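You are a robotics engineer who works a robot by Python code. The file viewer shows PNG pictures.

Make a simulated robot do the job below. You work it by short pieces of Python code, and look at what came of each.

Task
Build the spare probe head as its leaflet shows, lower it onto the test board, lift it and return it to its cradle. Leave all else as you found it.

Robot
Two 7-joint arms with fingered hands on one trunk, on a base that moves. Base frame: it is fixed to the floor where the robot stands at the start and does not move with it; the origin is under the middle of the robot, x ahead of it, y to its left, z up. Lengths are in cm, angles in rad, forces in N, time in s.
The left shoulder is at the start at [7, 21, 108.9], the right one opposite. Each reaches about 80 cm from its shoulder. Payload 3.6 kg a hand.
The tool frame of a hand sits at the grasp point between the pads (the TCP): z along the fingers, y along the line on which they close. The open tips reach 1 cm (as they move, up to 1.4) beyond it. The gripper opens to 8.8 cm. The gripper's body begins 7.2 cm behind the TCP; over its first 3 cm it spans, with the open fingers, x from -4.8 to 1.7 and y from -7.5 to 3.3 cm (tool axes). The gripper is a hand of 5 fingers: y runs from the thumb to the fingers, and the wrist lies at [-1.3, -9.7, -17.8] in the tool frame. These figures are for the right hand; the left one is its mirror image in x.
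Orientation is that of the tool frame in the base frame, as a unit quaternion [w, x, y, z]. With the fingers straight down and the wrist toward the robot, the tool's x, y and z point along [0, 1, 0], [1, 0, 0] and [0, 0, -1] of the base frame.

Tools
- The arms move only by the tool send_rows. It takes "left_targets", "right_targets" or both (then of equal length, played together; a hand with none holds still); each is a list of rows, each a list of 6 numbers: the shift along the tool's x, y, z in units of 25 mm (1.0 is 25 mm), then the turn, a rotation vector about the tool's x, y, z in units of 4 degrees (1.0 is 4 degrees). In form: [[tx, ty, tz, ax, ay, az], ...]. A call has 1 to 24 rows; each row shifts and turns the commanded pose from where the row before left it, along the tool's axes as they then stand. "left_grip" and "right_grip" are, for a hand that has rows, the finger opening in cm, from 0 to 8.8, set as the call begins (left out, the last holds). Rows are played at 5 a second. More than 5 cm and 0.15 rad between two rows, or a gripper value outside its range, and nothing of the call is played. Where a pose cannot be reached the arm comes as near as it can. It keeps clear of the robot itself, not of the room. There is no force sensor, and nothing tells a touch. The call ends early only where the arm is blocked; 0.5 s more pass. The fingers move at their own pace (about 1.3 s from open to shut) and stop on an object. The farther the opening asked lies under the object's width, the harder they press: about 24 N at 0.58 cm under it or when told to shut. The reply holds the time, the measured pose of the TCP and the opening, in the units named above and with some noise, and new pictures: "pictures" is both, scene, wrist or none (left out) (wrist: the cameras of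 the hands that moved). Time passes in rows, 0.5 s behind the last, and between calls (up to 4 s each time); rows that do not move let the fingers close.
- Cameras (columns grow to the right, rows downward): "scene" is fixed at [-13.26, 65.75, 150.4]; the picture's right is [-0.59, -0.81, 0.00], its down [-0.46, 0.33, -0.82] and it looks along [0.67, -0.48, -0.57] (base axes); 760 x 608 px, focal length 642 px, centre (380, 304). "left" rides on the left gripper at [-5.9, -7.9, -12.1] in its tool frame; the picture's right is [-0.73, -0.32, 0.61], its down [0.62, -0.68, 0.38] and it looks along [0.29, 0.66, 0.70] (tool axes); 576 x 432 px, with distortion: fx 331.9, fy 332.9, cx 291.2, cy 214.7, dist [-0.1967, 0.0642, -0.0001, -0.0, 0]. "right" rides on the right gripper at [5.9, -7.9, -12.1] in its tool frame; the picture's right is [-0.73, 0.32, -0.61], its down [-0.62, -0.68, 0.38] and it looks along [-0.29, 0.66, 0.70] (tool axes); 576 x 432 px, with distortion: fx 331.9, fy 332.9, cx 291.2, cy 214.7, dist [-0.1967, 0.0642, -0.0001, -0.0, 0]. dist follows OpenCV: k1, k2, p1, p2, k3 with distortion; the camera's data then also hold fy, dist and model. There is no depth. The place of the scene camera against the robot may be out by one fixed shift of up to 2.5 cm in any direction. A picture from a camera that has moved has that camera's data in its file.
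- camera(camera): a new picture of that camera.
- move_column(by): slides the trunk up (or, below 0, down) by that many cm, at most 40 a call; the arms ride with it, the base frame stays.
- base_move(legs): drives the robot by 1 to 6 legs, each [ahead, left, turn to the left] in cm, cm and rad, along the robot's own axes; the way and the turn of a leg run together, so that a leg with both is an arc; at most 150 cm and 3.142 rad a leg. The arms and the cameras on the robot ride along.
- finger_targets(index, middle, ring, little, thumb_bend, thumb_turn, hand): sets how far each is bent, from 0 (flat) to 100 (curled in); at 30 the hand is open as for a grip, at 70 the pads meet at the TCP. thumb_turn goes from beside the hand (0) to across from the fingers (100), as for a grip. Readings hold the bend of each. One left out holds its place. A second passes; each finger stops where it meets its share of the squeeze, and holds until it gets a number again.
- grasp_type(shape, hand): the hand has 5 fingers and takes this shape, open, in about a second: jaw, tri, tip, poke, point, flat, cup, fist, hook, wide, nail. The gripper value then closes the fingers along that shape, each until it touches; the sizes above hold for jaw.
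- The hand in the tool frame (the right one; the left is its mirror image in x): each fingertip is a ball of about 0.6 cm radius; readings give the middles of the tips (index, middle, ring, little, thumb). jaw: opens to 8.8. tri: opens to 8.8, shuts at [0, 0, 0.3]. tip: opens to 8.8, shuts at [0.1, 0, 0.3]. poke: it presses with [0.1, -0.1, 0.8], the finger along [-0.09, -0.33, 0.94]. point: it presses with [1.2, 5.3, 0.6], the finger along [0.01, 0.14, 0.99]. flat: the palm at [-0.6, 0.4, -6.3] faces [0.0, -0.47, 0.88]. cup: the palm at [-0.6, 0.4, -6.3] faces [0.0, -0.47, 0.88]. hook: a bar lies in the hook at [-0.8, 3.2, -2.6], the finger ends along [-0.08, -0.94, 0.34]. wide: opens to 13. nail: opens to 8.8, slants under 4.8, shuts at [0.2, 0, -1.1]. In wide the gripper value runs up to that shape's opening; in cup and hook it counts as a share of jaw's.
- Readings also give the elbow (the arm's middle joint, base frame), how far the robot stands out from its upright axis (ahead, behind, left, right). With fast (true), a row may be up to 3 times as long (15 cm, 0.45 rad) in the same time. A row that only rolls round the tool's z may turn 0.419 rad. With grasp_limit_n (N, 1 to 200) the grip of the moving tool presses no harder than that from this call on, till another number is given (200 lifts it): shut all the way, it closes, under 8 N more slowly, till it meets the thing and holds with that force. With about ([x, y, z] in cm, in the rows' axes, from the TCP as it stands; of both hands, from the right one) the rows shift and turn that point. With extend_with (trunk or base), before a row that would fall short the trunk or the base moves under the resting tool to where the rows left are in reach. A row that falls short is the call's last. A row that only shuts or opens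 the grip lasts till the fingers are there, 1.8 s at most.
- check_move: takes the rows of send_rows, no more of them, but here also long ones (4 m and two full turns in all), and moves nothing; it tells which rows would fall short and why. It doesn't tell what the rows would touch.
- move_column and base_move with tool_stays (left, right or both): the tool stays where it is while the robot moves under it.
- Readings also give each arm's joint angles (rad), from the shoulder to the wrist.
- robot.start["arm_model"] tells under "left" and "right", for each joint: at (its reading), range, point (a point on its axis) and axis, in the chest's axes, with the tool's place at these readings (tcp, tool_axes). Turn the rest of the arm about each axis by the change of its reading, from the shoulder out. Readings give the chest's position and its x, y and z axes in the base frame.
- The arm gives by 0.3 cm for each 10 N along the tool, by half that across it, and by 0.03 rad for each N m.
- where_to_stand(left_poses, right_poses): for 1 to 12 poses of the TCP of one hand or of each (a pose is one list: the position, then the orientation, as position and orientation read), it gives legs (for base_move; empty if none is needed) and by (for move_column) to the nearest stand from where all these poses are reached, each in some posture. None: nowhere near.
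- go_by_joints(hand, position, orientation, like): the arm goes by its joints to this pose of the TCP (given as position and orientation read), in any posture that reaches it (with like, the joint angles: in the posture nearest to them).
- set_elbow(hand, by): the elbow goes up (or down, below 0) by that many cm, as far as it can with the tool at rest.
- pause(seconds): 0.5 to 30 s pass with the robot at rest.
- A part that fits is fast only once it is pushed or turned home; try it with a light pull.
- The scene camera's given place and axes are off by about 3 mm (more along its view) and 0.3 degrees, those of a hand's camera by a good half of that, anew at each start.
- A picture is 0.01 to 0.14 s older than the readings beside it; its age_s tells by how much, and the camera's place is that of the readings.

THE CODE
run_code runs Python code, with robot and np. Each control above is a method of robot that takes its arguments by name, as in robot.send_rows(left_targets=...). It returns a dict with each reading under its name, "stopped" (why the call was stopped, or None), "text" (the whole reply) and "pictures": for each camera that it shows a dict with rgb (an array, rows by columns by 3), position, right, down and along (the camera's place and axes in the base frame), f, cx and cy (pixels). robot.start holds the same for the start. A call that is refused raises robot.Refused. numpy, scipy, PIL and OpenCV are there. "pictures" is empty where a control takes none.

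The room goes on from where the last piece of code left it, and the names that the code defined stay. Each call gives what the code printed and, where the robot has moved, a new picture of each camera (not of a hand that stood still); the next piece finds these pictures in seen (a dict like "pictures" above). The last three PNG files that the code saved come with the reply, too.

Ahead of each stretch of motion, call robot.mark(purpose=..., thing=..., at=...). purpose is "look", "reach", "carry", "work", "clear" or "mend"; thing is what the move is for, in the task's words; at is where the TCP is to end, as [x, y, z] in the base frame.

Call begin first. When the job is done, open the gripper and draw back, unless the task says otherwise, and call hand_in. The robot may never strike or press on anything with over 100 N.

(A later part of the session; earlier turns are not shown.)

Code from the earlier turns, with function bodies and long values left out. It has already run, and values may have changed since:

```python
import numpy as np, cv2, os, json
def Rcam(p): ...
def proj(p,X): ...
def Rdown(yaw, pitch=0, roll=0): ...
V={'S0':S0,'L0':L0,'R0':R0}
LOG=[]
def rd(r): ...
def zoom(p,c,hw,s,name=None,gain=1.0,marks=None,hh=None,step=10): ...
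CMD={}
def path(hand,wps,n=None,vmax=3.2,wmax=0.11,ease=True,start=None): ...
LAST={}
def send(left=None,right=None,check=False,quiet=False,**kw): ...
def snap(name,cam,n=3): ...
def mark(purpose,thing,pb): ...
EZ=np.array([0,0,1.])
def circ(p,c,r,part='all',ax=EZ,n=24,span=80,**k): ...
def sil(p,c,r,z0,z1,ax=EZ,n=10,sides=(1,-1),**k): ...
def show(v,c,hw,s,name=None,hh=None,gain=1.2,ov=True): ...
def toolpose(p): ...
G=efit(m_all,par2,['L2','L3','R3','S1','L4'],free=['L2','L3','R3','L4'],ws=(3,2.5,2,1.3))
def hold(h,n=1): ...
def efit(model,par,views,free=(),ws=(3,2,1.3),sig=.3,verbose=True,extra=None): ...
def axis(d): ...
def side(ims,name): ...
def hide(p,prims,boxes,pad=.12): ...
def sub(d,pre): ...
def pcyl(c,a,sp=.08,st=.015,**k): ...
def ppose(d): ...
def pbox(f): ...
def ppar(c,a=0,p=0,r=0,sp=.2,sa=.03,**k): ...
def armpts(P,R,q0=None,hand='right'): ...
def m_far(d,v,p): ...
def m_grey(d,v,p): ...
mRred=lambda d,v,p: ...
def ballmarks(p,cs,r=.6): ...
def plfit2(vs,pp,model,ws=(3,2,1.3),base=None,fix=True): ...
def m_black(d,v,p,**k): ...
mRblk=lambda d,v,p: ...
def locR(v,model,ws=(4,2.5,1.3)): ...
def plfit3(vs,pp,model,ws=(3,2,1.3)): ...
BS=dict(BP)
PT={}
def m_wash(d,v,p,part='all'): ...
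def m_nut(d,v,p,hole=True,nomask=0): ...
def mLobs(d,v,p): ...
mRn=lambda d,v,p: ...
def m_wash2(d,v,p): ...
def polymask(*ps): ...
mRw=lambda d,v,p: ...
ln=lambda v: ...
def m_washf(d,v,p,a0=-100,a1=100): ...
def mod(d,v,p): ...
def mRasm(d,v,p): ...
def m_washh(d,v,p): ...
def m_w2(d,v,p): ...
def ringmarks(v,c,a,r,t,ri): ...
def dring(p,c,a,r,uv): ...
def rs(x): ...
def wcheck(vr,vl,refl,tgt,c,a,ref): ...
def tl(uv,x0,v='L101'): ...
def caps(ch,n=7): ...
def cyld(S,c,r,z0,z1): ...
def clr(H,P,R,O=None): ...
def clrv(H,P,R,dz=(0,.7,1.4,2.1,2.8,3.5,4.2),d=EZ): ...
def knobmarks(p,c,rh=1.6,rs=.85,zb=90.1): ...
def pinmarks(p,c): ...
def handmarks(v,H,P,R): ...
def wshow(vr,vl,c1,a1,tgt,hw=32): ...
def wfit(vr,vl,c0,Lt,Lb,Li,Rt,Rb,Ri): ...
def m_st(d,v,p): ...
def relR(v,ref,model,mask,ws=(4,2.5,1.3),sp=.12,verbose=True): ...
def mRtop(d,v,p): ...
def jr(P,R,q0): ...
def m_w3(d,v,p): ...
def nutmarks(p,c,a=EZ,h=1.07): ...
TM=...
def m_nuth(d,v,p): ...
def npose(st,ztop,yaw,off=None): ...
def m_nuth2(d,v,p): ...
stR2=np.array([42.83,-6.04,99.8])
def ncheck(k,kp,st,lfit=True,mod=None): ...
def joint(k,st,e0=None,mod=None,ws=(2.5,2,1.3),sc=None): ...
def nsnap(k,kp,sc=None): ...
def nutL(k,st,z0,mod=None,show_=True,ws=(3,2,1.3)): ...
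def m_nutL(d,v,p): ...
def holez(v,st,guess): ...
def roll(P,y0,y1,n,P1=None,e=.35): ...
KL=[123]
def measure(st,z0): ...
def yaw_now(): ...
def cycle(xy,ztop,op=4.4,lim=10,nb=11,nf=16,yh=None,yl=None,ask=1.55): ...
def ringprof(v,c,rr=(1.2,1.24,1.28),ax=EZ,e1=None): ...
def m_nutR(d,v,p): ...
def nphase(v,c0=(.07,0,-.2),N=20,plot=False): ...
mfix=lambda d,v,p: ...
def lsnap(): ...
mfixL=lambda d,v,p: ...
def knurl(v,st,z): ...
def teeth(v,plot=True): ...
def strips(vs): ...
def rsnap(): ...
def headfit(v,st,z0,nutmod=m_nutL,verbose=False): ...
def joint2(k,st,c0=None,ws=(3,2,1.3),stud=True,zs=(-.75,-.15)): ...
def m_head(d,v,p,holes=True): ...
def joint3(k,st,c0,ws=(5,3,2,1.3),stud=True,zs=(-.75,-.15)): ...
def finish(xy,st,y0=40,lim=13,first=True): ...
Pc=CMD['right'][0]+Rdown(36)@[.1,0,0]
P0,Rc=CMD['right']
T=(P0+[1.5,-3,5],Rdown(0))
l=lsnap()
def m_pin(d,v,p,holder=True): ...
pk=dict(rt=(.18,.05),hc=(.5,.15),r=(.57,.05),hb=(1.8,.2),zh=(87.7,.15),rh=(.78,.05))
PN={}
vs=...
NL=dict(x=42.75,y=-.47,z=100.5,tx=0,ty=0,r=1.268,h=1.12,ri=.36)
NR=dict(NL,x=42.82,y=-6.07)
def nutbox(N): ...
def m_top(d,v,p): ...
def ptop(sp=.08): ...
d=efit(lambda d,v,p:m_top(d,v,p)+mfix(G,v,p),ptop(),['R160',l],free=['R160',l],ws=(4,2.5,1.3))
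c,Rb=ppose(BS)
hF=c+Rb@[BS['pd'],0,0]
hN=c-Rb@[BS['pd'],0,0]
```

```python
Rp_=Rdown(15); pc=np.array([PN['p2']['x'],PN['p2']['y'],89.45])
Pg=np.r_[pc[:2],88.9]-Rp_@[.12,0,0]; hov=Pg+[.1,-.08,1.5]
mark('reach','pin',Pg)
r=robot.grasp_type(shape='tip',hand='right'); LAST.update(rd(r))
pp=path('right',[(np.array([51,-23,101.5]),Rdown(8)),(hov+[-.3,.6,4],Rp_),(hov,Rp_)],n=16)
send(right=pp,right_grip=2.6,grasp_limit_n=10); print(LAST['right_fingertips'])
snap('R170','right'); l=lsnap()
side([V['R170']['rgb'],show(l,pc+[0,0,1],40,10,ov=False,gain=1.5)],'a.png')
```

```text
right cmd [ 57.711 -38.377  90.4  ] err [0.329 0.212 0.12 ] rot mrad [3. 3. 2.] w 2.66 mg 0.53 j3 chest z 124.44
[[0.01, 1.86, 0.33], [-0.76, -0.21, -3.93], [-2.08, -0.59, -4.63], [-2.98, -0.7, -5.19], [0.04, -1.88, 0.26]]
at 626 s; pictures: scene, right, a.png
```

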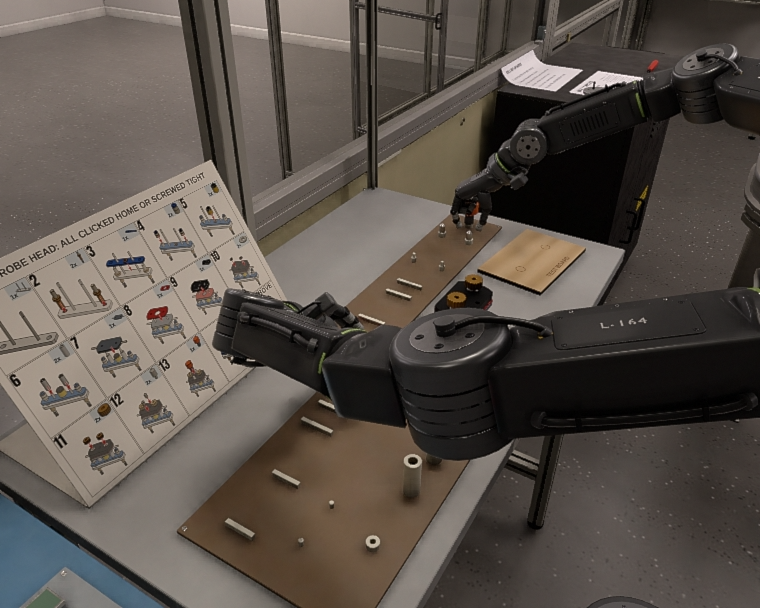

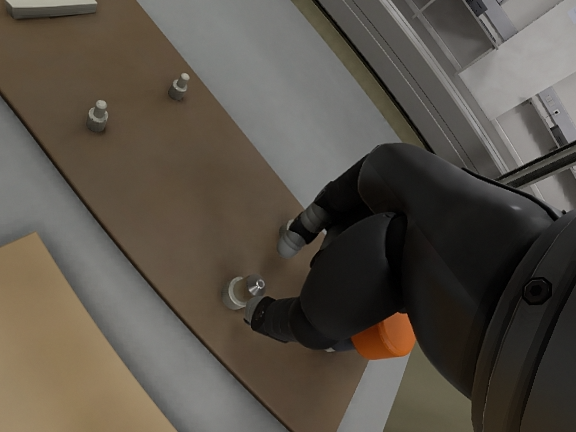

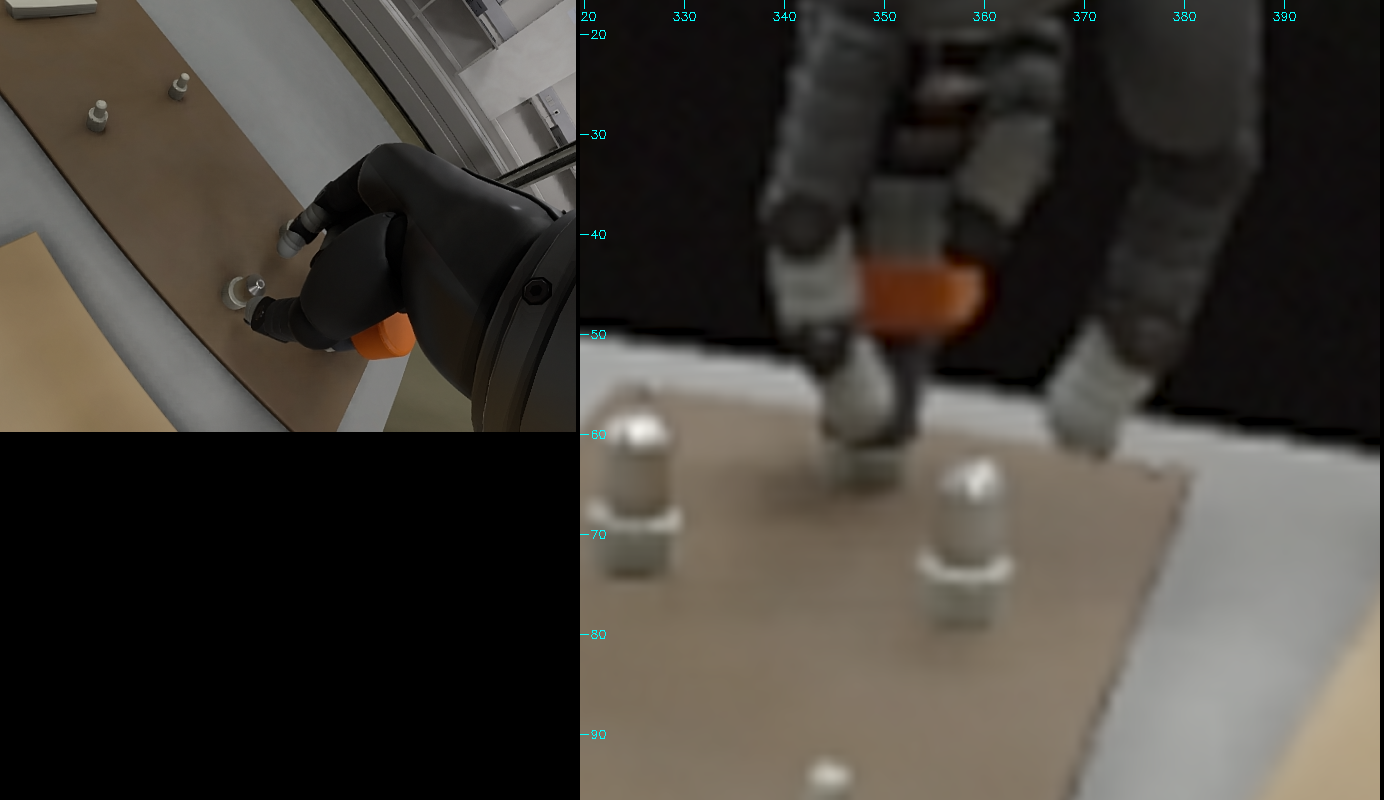

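```python
TP=polymask([(275,240),(290,215),(330,180),(380,138),(470,160),(576,215),(576,432),(470,432),(465,380),(410,320),(350,350),(315,358),(262,342),(243,322),(247,300),(262,293),(298,296),(305,262),(285,262)])
def pinmask(o):
    for q in o: q['nomask']=0
    return o
V['R170']['mask']=TP
efit(lambda d,v,p:m_far(d,v,p)+pinmask(m_pin(PN['p2'],v,p)),{k:(x,0) for k,x in G.items()},['R170'],free=['R170'],ws=(6,4,2.5,1.3)); P,R=toolpose(V['R170']); print(P-CMD['right'][0],R.T@(pc-P))
ft=np.array(LAST['right_fingertips']); p=V['R170']
def balls(v,P,R,idx=(0,4)):
    p=V[v]; o=[]
    for i in idx:
        c=P+R@np.array(V[v]['rd']['right_fingertips'][i]); o.append((proj(p,circ(p,c,.6,ax=(p['position']-c)/np.linalg.norm(p['position']-c))['P']),(255,0,255)))
    return o
side([show('R170',pc-[0,0,.5],50,9,gain=1.5),zoom(p,(270,275),50,9,gain=1.5,marks=balls('R170',P,R)),zoom(V[l],proj(V[l],pc)[0],25,18,gain=1.5,marks=[(proj(V[l],circ(V[l],P+R@ft[i],.6,ax=-V[l]['along'])['P']),(255,0,255)) for i in (0,4)])],'a.png')
```

```text
R170 n79 med0.12
   R170 dpose [-0.056 -0.09   0.044] [-0.  -1.  -1.1]
[0.122 0.103 0.185] [ 0.154 -0.221  1.135]
at 626 s; pictures: a.png
```

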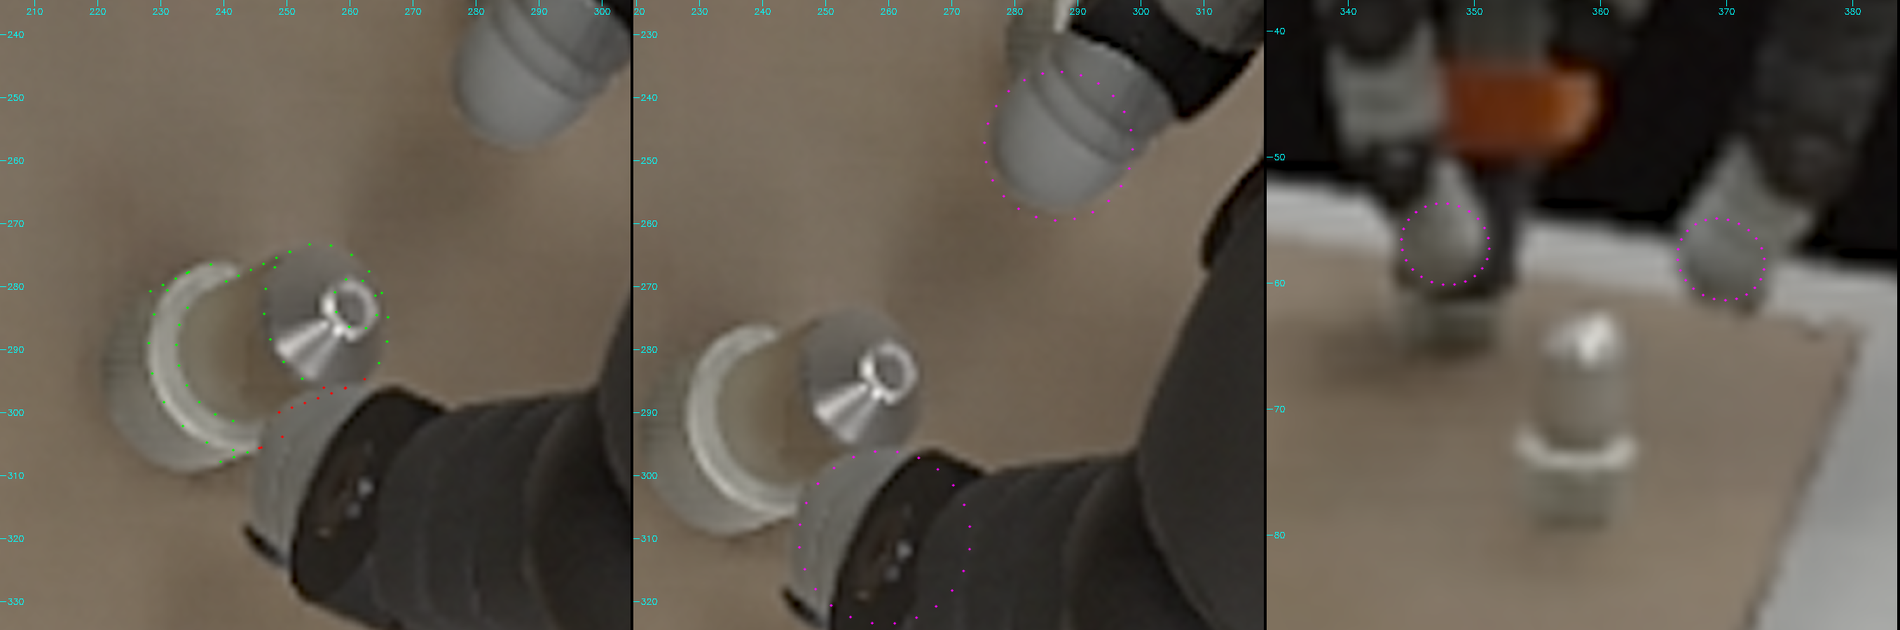

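```python
Pg=CMD['right'][0]+R@[.154-.09,-.22,0]+[0,0,-1.66]
send(right=path('right',[(Pg+[0,0,1],Rp_),(Pg,Rp_)],n=4),quiet=True)
send(right=hold('right',2),right_grip=.45,grasp_limit_n=10); print(LAST['right_fingertips'])
snap('R171','right'); l=lsnap()
TP2=polymask([(262,255),(280,222),(330,180),(380,138),(470,160),(576,215),(576,432),(470,432),(465,380),(410,320),(350,350),(315,350),(262,335),(245,315),(247,285),(255,270)])
P,R=relR('R171','R170',lambda d,v,p:m_far(d,v,p)+pinmask(m_pin(PN['p2'],v,p))[-2:],TP2); print(R.T@(pc-P))
side([zoom(V['R171'],(270,275),45,10,gain=1.6,marks=balls('R171',P,R)),show(l,pc,25,18,gain=1.5,ov=False)],'a.png')
```

```text
right cmd [ 57.482 -38.372  88.74 ] err [0.312 0.189 0.21 ] rot mrad [3. 3. 2.] w 0.99 mg 0.54 j3 chest z 124.44
[[0.15, 0.99, 0.25], [-0.74, -0.24, -4.61], [-2.04, -0.69, -5.08], [-3.01, -0.61, -5.66], [0.01, -1.07, 0.22]]
R171 n31 med0.08
   R171 dpose [-0.027  0.023  0.035] [-0.5  0.2 -0.7]
tool-cmd [0.091 0.114 0.22 ]
[ 0.073  0.027 -0.491]
at 629 s; pictures: scene, right, a.png
```

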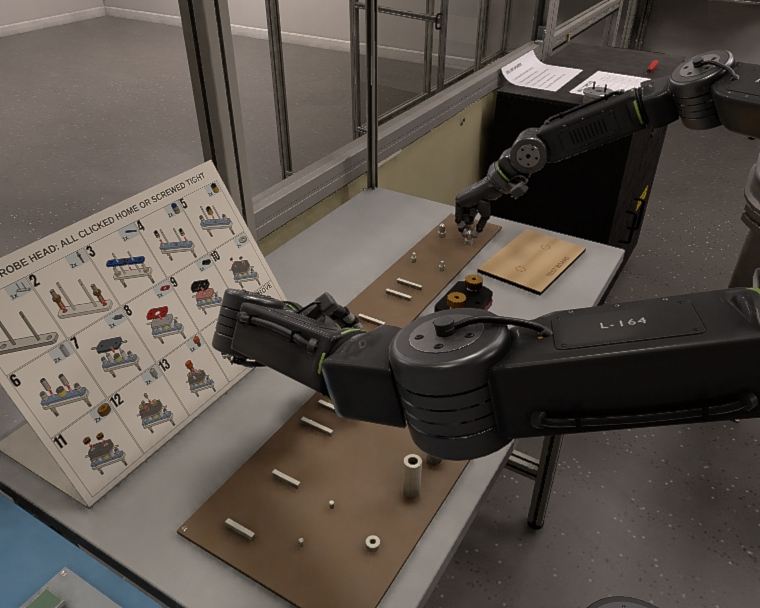

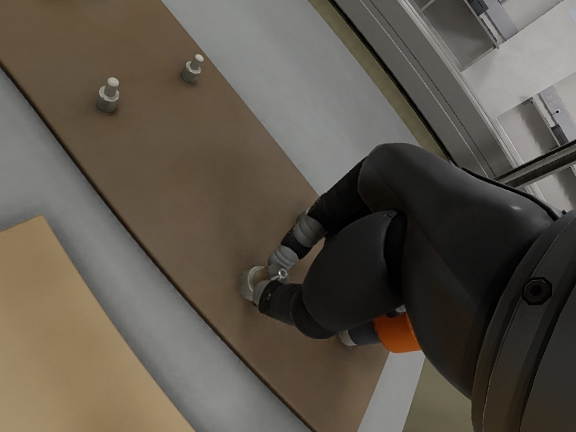

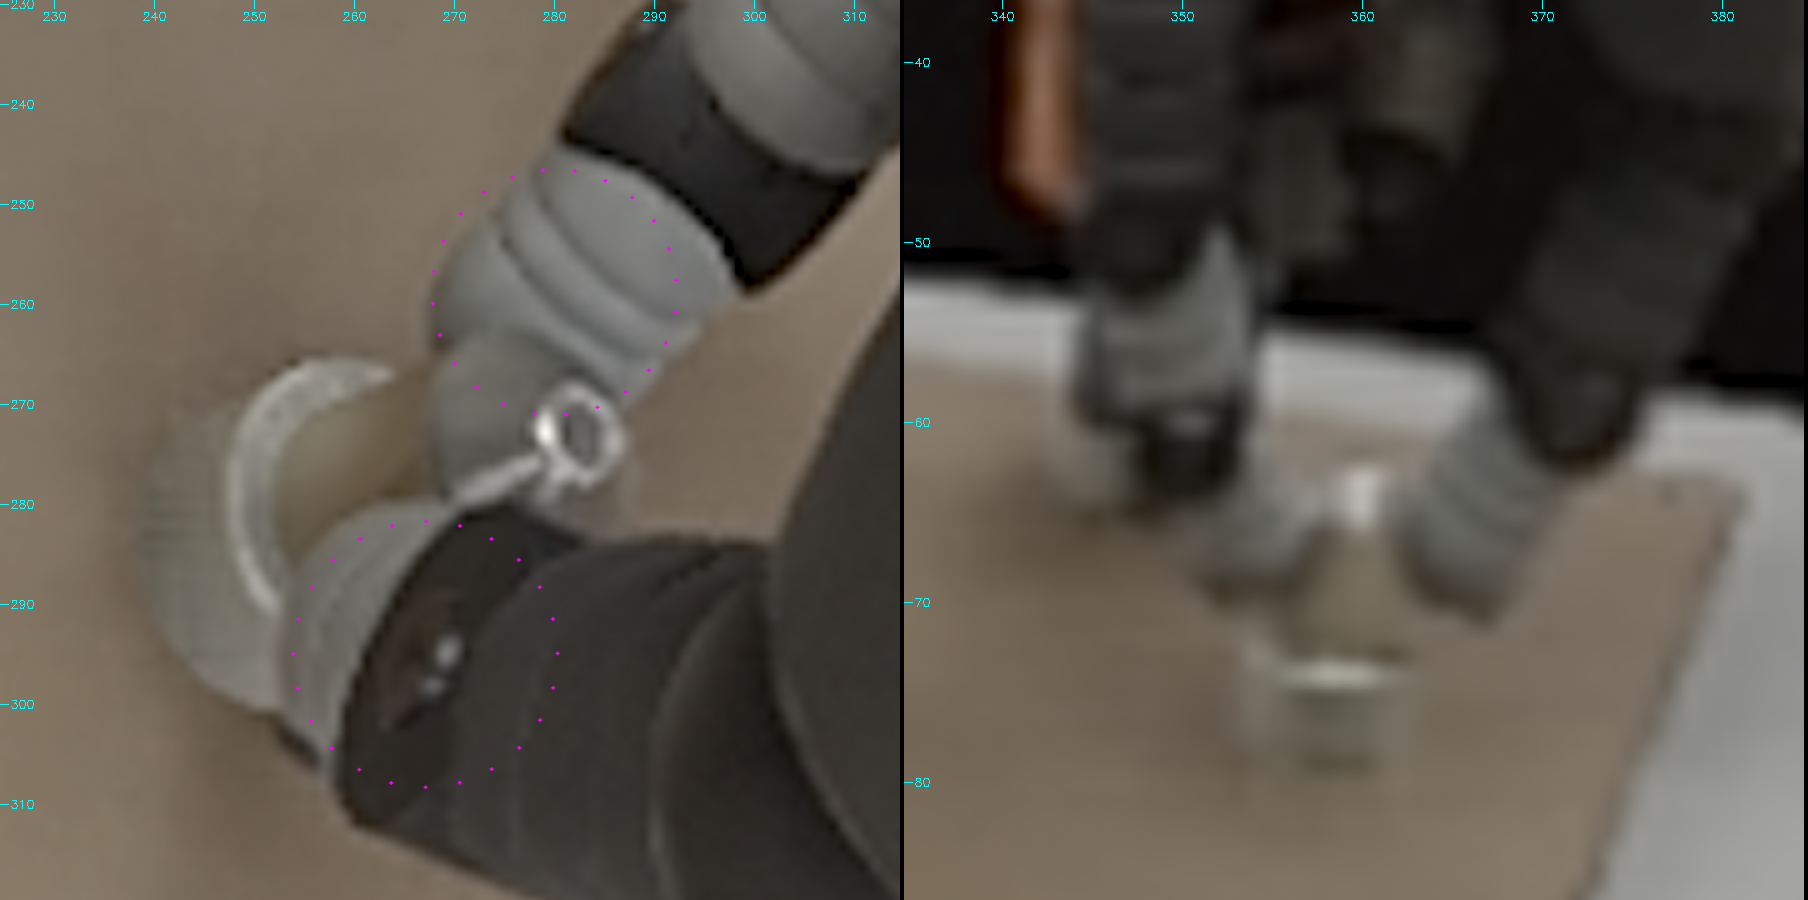

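```python
PO=np.array([.08,-.02,-.5]); P0=CMD['right'][0]; Ri_=Rdown(8)
Pt=hF+[0,0,3.15]-Ri_@PO+[.03,-.12,-.15]
mark('carry','pin',Pt-[0,0,1.4])
pp=path('right',[(P0+[0,0,1.3],Rp_),(P0+[0,0,3],Rp_),(np.array([52,-23,100.]),Rdown(12)),(np.array([45.6,-7,103.8]),Ri_),(Pt+[0,0,1.3],Ri_),(Pt,Ri_)],n=24)
print(np.array([p[0] for p in pp]).round(1)[[0,1,2,3,-8,-7,-6,-5,-4,-3,-2,-1]])
send(right=pp); print(LAST['right_fingertips'])
snap('R172','right'); l=lsnap()
V['R172']['mask']=TP2; mRtop=lambda d,v,p:m_top({},v,p)+mfix(G,v,p)
efit(mRtop,{k:(x,0) for k,x in G.items()},['R172'],free=['R172'],ws=(6,4,2.5,1.3)); P,R=toolpose(V['R172']); print(P-CMD['right'][0]); pt_=P+R@PO; print(pt_-hF)
def pmarks(v,c,a=EZ,ls=.8,rs=.28):
    p=V[v]; return [(proj(p,np.vstack([circ(p,c-a*.39,.585,ax=a,n=14)['P'],sil(p,c,.585,-1.8,-.39,ax=a,n=6)['P'],circ(p,c-a*1.8,.585,'front',ax=a,n=9)['P'],sil(p,c,rs,-1.8-ls,-1.8,ax=a,n=5)['P'],circ(p,c,.19,ax=a,n=8)['P']])),(0,255,0))]
side([zoom(V[v],proj(V[v],pt_-[0,0,1.5])[0],42,11,gain=1.7,marks=pmarks(v,pt_)) for v in ['R172',l]],'a.png')
```

```text
[[ 57.5 -38.4  89.7]
 [ 57.5 -38.4  90.9]
 [ 57.5 -38.3  92.1]
 [ 57.4 -38.   93.1]
 [ 47.3 -12.1 103.2]
 [ 46.6 -10.3 103.6]
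 [ 46.   -8.5 103.7]
 [ 45.6  -6.9 103.8]
 [ 45.2  -5.1 103.5]
 [ 45.   -3.7 102.9]
 [ 44.9  -3.4 102.2]
 [ 44.9  -3.4 101.2]]
right cmd [ 44.93   -3.42  101.168] err [0.242 0.334 0.202] rot mrad [ 1. -2. 10.] w 0.99 mg 0.27 j6 chest z 124.66
[[0.14, 0.86, 0.28], [-0.71, -0.14, -4.89], [-2.11, -0.41, -5.52], [-3.09, -0.51, -5.86], [0.01, -1.07, 0.22]]
R172 n207 med0.27
   R172 dpose [-0.156 -0.049 -0.036] [-1.5  1.3 -0. ]
[0.009 0.275 0.272]
[0.039 0.154 3.272]
at 635 s; pictures: scene, right, a.png
```

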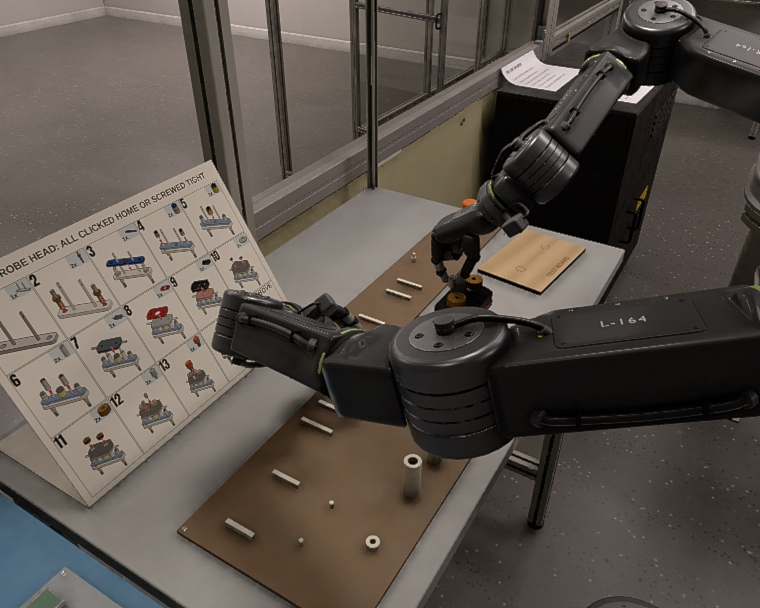

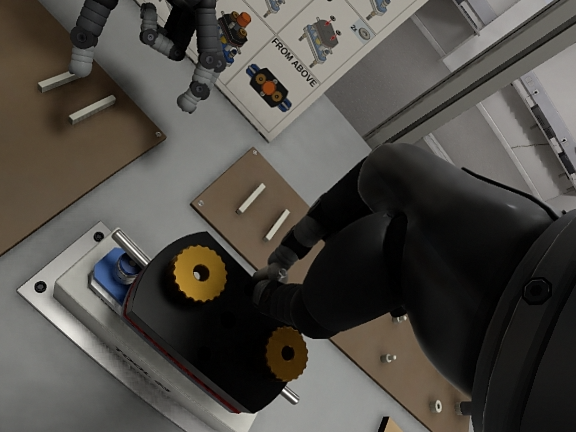

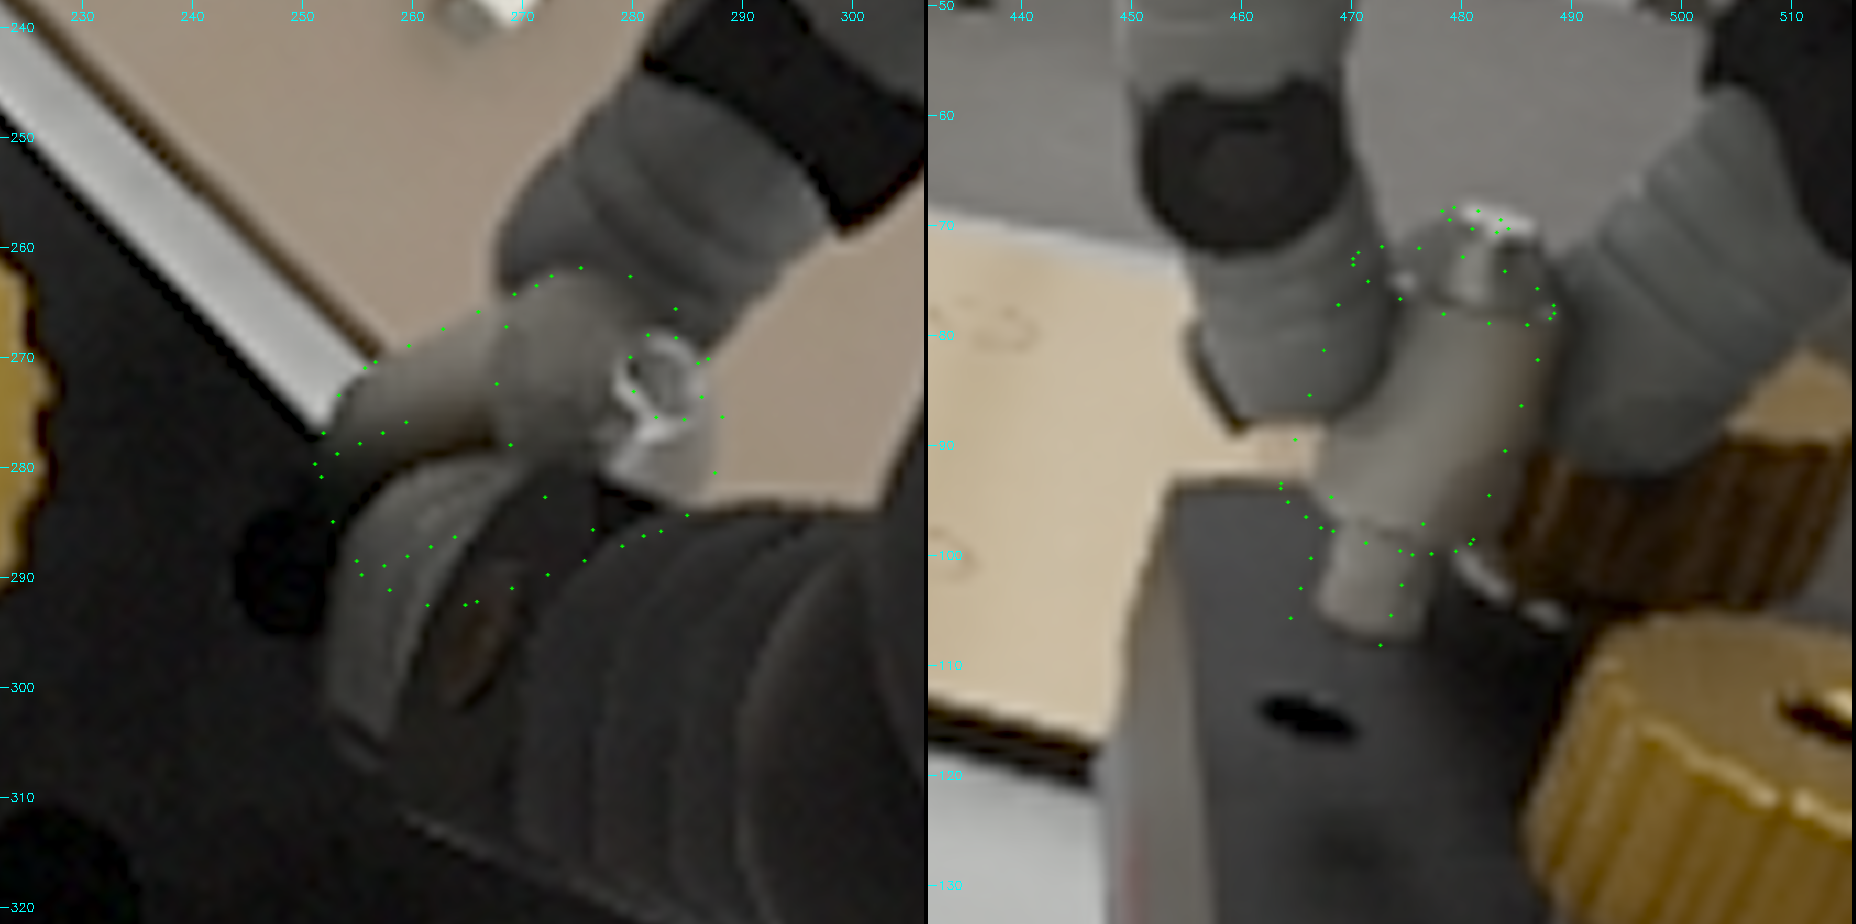

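```python
def m_pinh(d,v,p,low=True):
    c=np.array([d['x'],d['y'],d['z']]); a=axis(d); k=dict(nomask=1); r=.585
    if p['cam']=='right':
        return [circ(p,c,.25,ax=a,n=10,wt=.6,**k),circ(p,c-a*.39,r,(-110,20),ax=a,n=10,**k),sil(p,c,r,-1.7,-1.15,ax=a,n=6,sides=(-1,),**k),circ(p,c-a*1.8,r,(-85,-40),ax=a,n=5,**k),circ(p,c-a*.39,r,(140,200),ax=a,n=4,**k)]
    o=[circ(p,c-a*.39,r,'front',ax=a,n=8,span=55,wt=.6,**k),circ(p,c,.2,'back',ax=a,n=4,span=50,wt=.5,**k)]
    if low: o+=[sil(p,c,r,-1.72,-1.5,ax=a,n=3,**k),circ(p,c-a*1.8,r,'front',ax=a,n=10,span=75,**k),sil(p,c,d['rs'],-1.8-d['ls']+.1,-2.05,ax=a,n=5,**k),circ(p,c-a*(1.8+d['ls']),d['rs']-.03,'front',ax=a,n=5,span=45,**k)]
    return o
def pinfit(vr,vl,c0,hole,ws=(4,2.5,1.3),low=True,ls=(.7,.1),rs=(.3,.03),a0=EZ,st=.05):
    for v,sp,sr in ((vr,.12,.003),(vl,.05,.0015)): V[v]['prior']=(V[v]['position'].copy(),Rcam(V[v])); V[v]['sp']=sp; V[v]['sr']=sr
    def mm(d,v,p):
        c=np.array([d['x'],d['y'],d['z']])
        top=m_top(d,v,p)
        if v==vl: top=hide(p,top,[(c-[0,0,.6],np.eye(3),(1.9,.7,1.1)),(c-[0,0,2],np.eye(3),(.35,.35,.5))])
        return m_pinh(d,v,p,low)+top+mfix(G,v,p)
    par=ptop(.06); par.update(pcyl(c0,a0,.15,st,ls=ls,rs=rs))
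    d=efit(mm,par,[vr,vl],free=[vr,vl],ws=ws); B=dict(BS); B.update(sub(d,'b_')); cb,Rb=ppose(B); h=cb+Rb@[hole*B['pd'],0,0]
    c=np.array([d['x'],d['y'],d['z']]); a=axis(d); P,R=toolpose(V[vr])
    print('tool-cmd',P-V[vr]['cmd'][0],'in hand',R.T@(c-P),'stem end - hole',c-a*(1.8+d['ls'])-h)
    side([show(v,c-[0,0,1.5],42,11,gain=1.7) for v in [vr,vl]],'a.png'); return c,a,h,d
c,a,h,d=pinfit('R172',l,pt_+[-.14,0,0],1,a0=np.array([.03,0,1]))
```

```text
R172 n245 med0.23 | L172 n248 med0.14
  b_x=42.809(10) b_y=-3.208(11) b_z=98.664(11) b_a=-0.005(1) b_p=-0.000(2) b_r=0.003(1) l_x=42.779(11) l_y=-0.446(13) l_z=100.474(12) r_x=42.768(14) r_y=-6.039(16) r_z=100.473(18) x=44.786(16) y=-3.015(16) z=102.008(13) tx=0.011(6) ty=0.007(7) ls=0.710(13) rs=0.305(7)
   R172 dpose [-0.037  0.011 -0.018] [-0.2 -1.3 -0.3]
   L172 dpose [-0.019  0.    -0.025] [-0.5 -0.5  0. ]
tool-cmd [-0.013  0.281  0.267] in hand [ 0.143 -0.111 -0.573] stem end - hole [-0.096  0.188  0.833]
at 635 s; pictures: a.png
```

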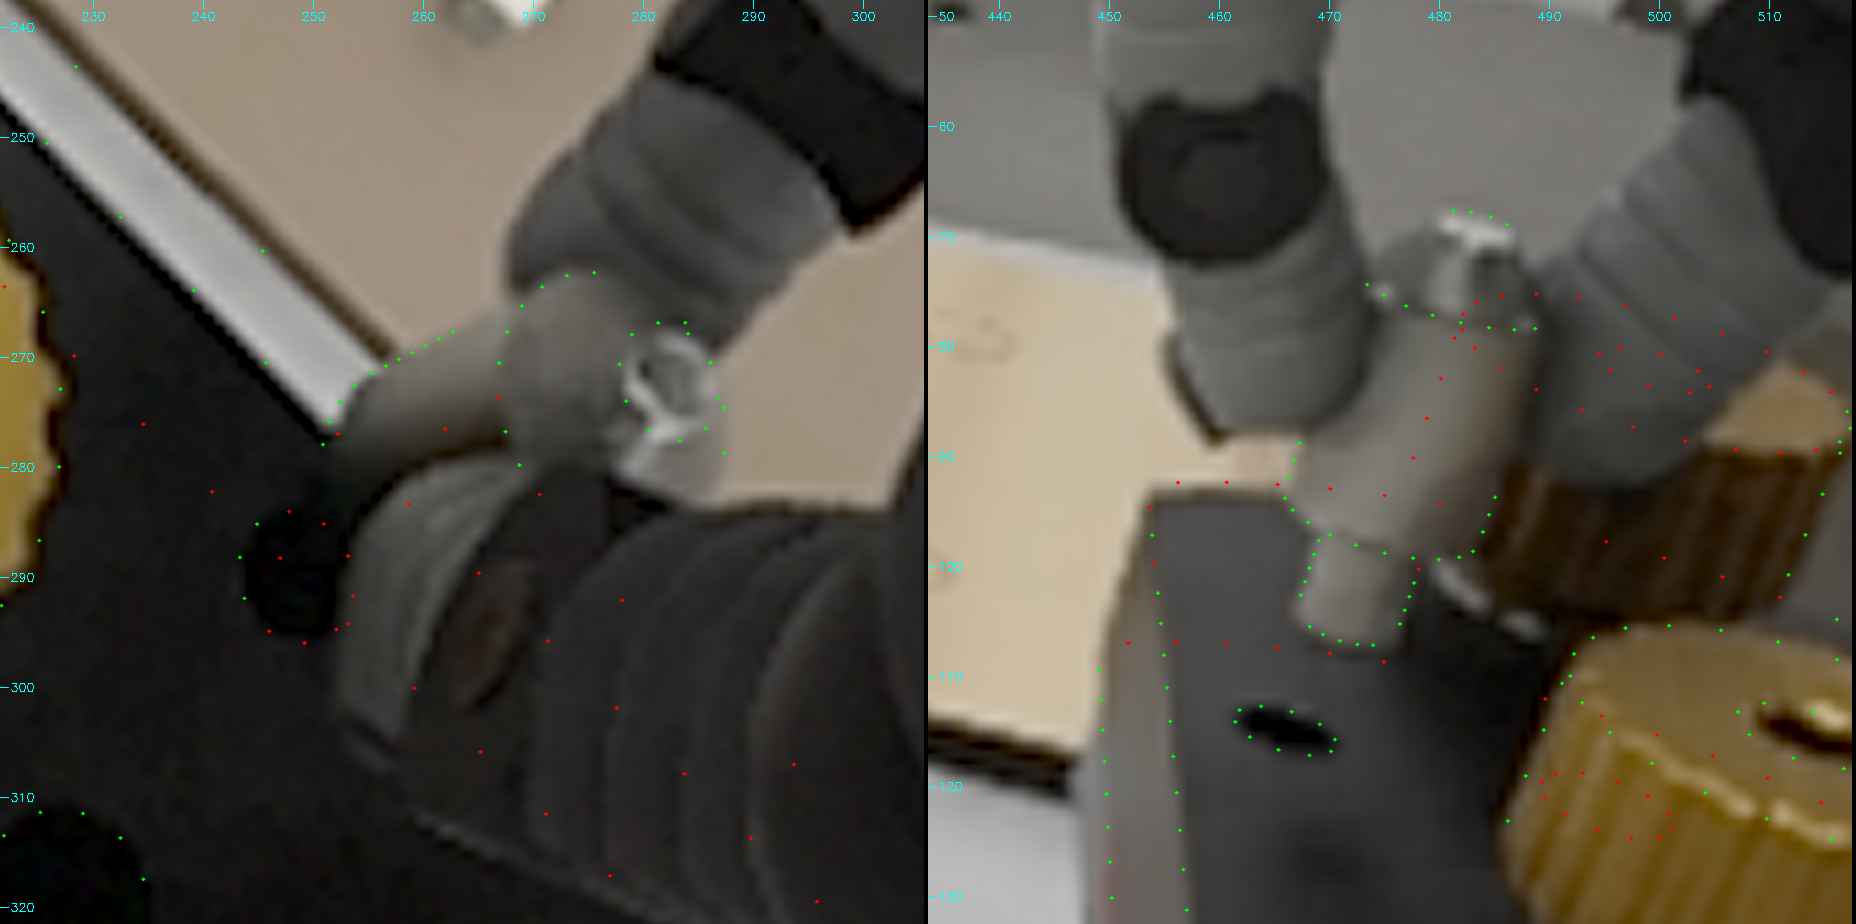

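```python
P,R=toolpose(V['R172']); PO=R.T@(c-P)
T=(CMD['right'][0]+(h+[0,0,.2]-(c-a*2.51)),CMD['right'][1]); print(T[0]-CMD['right'][0])
send(right=path('right',[T],n=2,ease=False)+[T])
RN=[172]
def pcheck(hole,**k):
    vr='R%d'%(RN[-1]+1); snap(vr,'right',5); l=lsnap(); P,R=relR(vr,'R%d'%RN[-1],mRtop,TP2,verbose=False); RN.append(RN[-1]+1)
    return pinfit(vr,l,P+R@PO,hole,ls=(.71,.01),rs=(.303,.005),st=.03,**k)
c,a,h,d=pcheck(1)
```

```text
[ 0.096 -0.188 -0.633]
right cmd [ 45.026  -3.608 100.535] err [0.035 0.124 0.255] rot mrad [0. 3. 1.] w 1.0 mg 0.27 j6 chest z 124.66
tool-cmd [0.022 0.215 0.214]
R173 n234 med0.22 | L173 n235 med0.16
  b_x=42.817(10) b_y=-3.199(11) b_z=98.672(12) b_a=-0.006(1) b_p=-0.000(2) b_r=0.002(2) l_x=42.786(12) l_y=-0.425(13) l_z=100.483(12) r_x=42.794(13) r_y=-6.010(15) r_z=100.489(15) x=44.875(16) y=-3.268(15) z=101.316(13) tx=0.007(7) ty=-0.029(7) ls=0.715(8) rs=0.303(5)
   R173 dpose [-0.011  0.018 -0.004] [-0.1 -0.5 -1.3]
   L173 dpose [-0.012 -0.001 -0.029] [-0.5 -0.1  0.1]
tool-cmd [0.011 0.22  0.215] in hand [ 0.14  -0.146 -0.566] stem end - hole [-0.004  0.015  0.129]
at 636 s; pictures: scene, right, a.png
```

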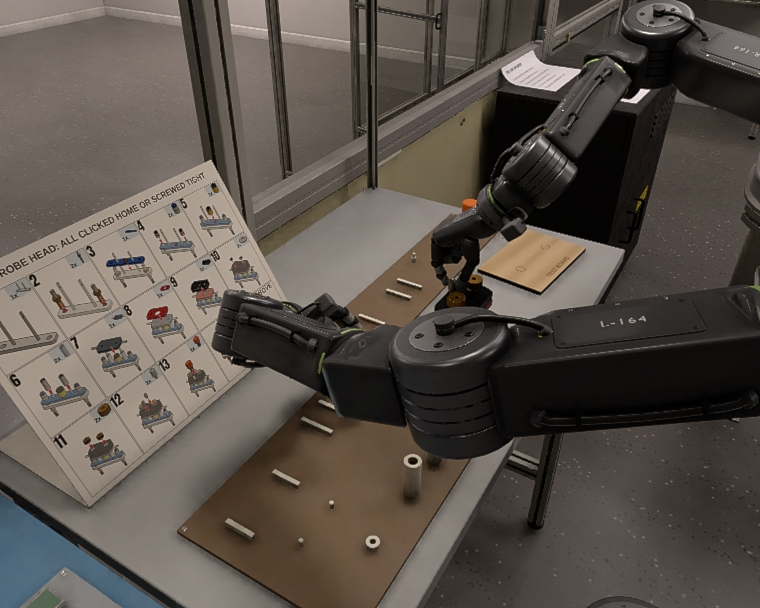

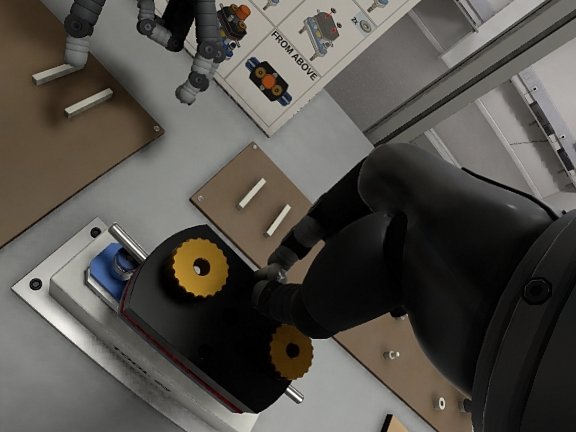

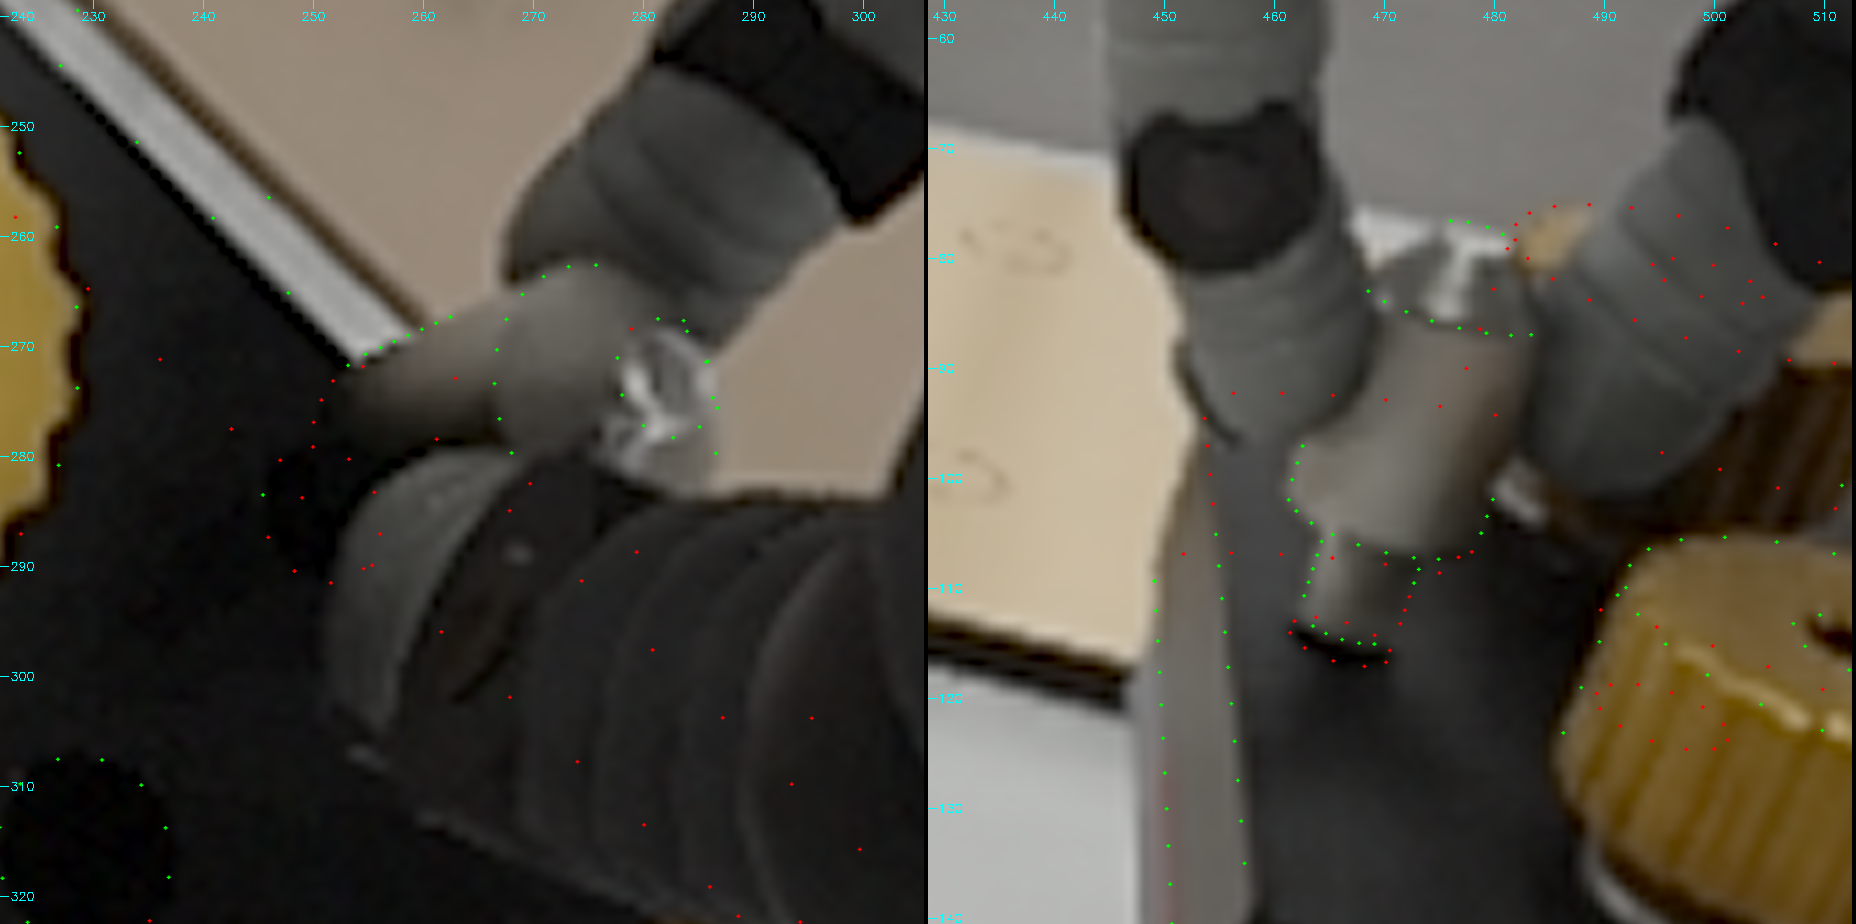

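```python
P,R=toolpose(V['R173']); PO=R.T@(c-P)
P0,Rc=CMD['right']
send(right=path('right',[(P0+[0,.01,-.58],Rc)],n=3,ease=False)); print(LAST['right_fingertips'])
c,a,h,d=pcheck(1,low=False)
side([show('R%d'%RN[-1],c-[0,0,1.2],40,11,gain=1.7),show('L%d'%KL[-1],c-[0,0,1.2],32,14,gain=1.9,ov=False)],'a.png')
```

```text
right cmd [45.026 -3.598 99.955] err [-0.028  0.119  0.375] rot mrad [0. 0. 1.] w 1.06 mg 0.27 j6 chest z 124.67
[[0.14, 0.86, 0.28], [-0.71, -0.14, -4.89], [-2.11, -0.41, -5.52], [-3.09, -0.51, -5.86], [0.05, -1.22, 0.19]]
tool-cmd [-0.028  0.116  0.466]
R174 n228 med0.22 | L174 n214 med0.15
  b_x=42.809(10) b_y=-3.194(11) b_z=98.671(11) b_a=-0.006(1) b_p=-0.001(2) b_r=0.001(2) l_x=42.765(11) l_y=-0.369(13) l_z=100.501(12) r_x=42.729(13) r_y=-5.994(16) r_z=100.500(18) x=44.810(18) y=-3.392(16) z=101.041(19) tx=-0.020(14) ty=-0.079(9) ls=0.710(10) rs=0.303(5)
   R174 dpose [-0.023  0.022 -0.01 ] [-0.3 -0.8 -0.9]
   L174 dpose [-0.033 -0.012 -0.035] [-0.4 -0.9  0.1]
tool-cmd [-0.045  0.127  0.465] in hand [ 0.102 -0.159 -0.621] stem end - hole [ 0.006  0.012 -0.132]
at 637 s; pictures: scene, right, a.png
```

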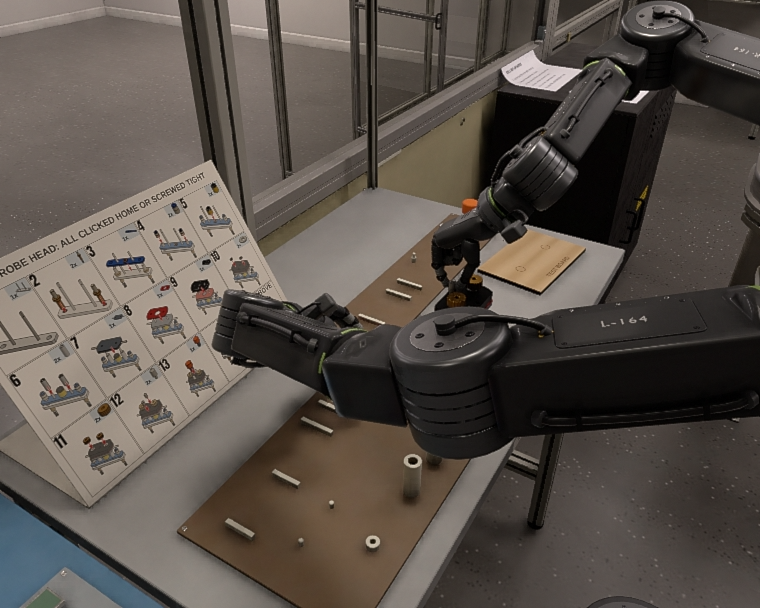

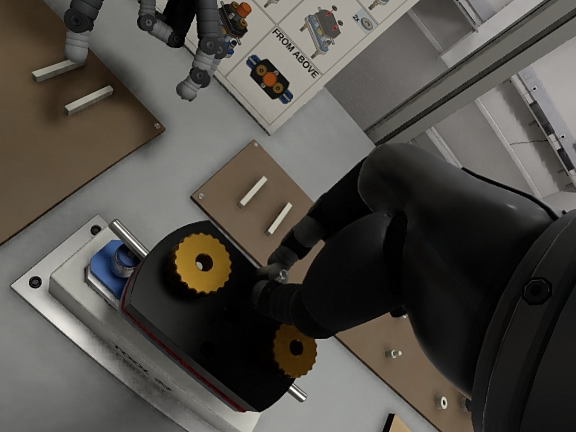

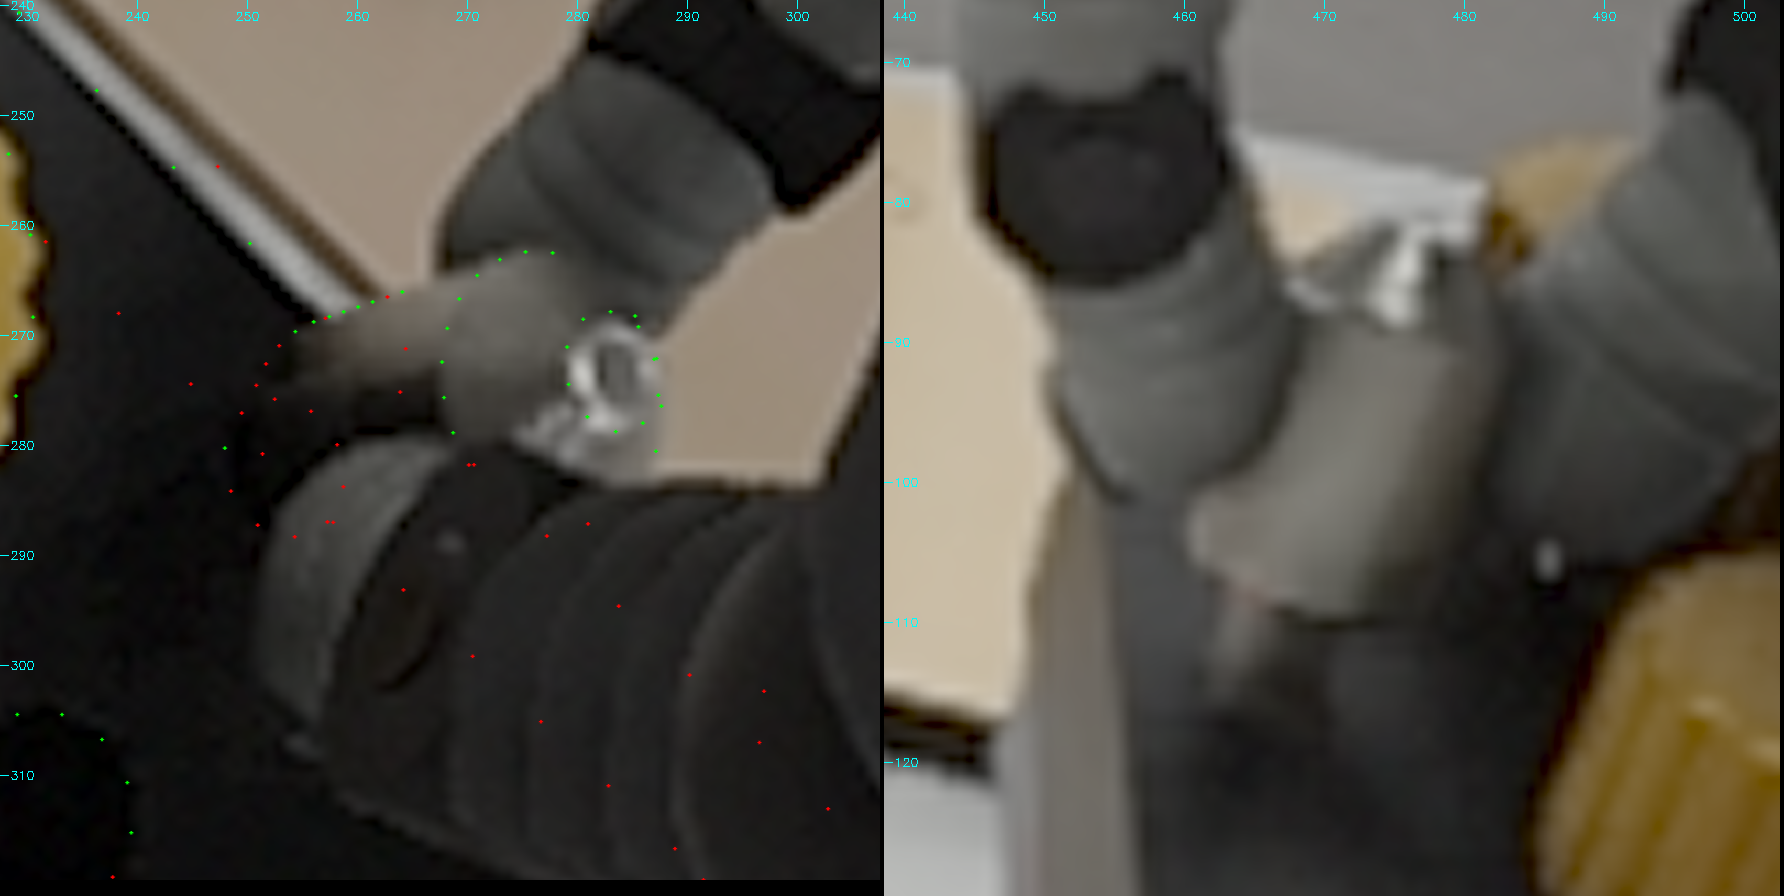

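```python
P,R=toolpose(V['R174']); PO=R.T@(c-P)
P0,Rc=CMD['right']
send(right=[(P0+[.04,.15,.03],Rc),(P0+[.04,.15,-.1],Rc),(P0+[.04,.15,-.25],Rc)]); print(LAST['right_fingertips'])
c,a,h,d=pcheck(1,low=False)
side([show('R%d'%RN[-1],c-[0,0,1.2],40,11,gain=1.7),show('L%d'%KL[-1],c-[0,0,1.2],32,14,gain=1.9,ov=False)],'a.png')
```

```text
right cmd [45.066 -3.448 99.705] err [0.053 0.102 0.505] rot mrad [2. 1. 1.] w 1.04 mg 0.29 j6 chest z 124.22
[[0.14, 0.86, 0.28], [-0.71, -0.14, -4.89], [-2.11, -0.41, -5.52], [-3.09, -0.51, -5.86], [0.05, -1.22, 0.19]]
tool-cmd [-0.053  0.028  0.55 ]
R175 n221 med0.22 | L175 n204 med0.15
  b_x=42.806(10) b_y=-3.201(11) b_z=98.662(12) b_a=-0.006(1) b_p=0.000(2) b_r=0.003(2) l_x=42.753(12) l_y=-0.381(13) l_z=100.496(12) r_x=42.737(13) r_y=-6.014(17) r_z=100.499(20) x=44.811(18) y=-3.299(16) z=100.906(19) tx=-0.032(15) ty=-0.034(10) ls=0.710(10) rs=0.303(5)
   R175 dpose [-0.03   0.038 -0.019] [-0.9 -1.  -1.1]
   L175 dpose [-0.024 -0.004 -0.033] [-0.5 -0.6  0.2]
tool-cmd [-0.075  0.045  0.545] in hand [ 0.129 -0.165 -0.656] stem end - hole [ 0.04   0.001 -0.263]
at 638 s; pictures: scene, a.png
```

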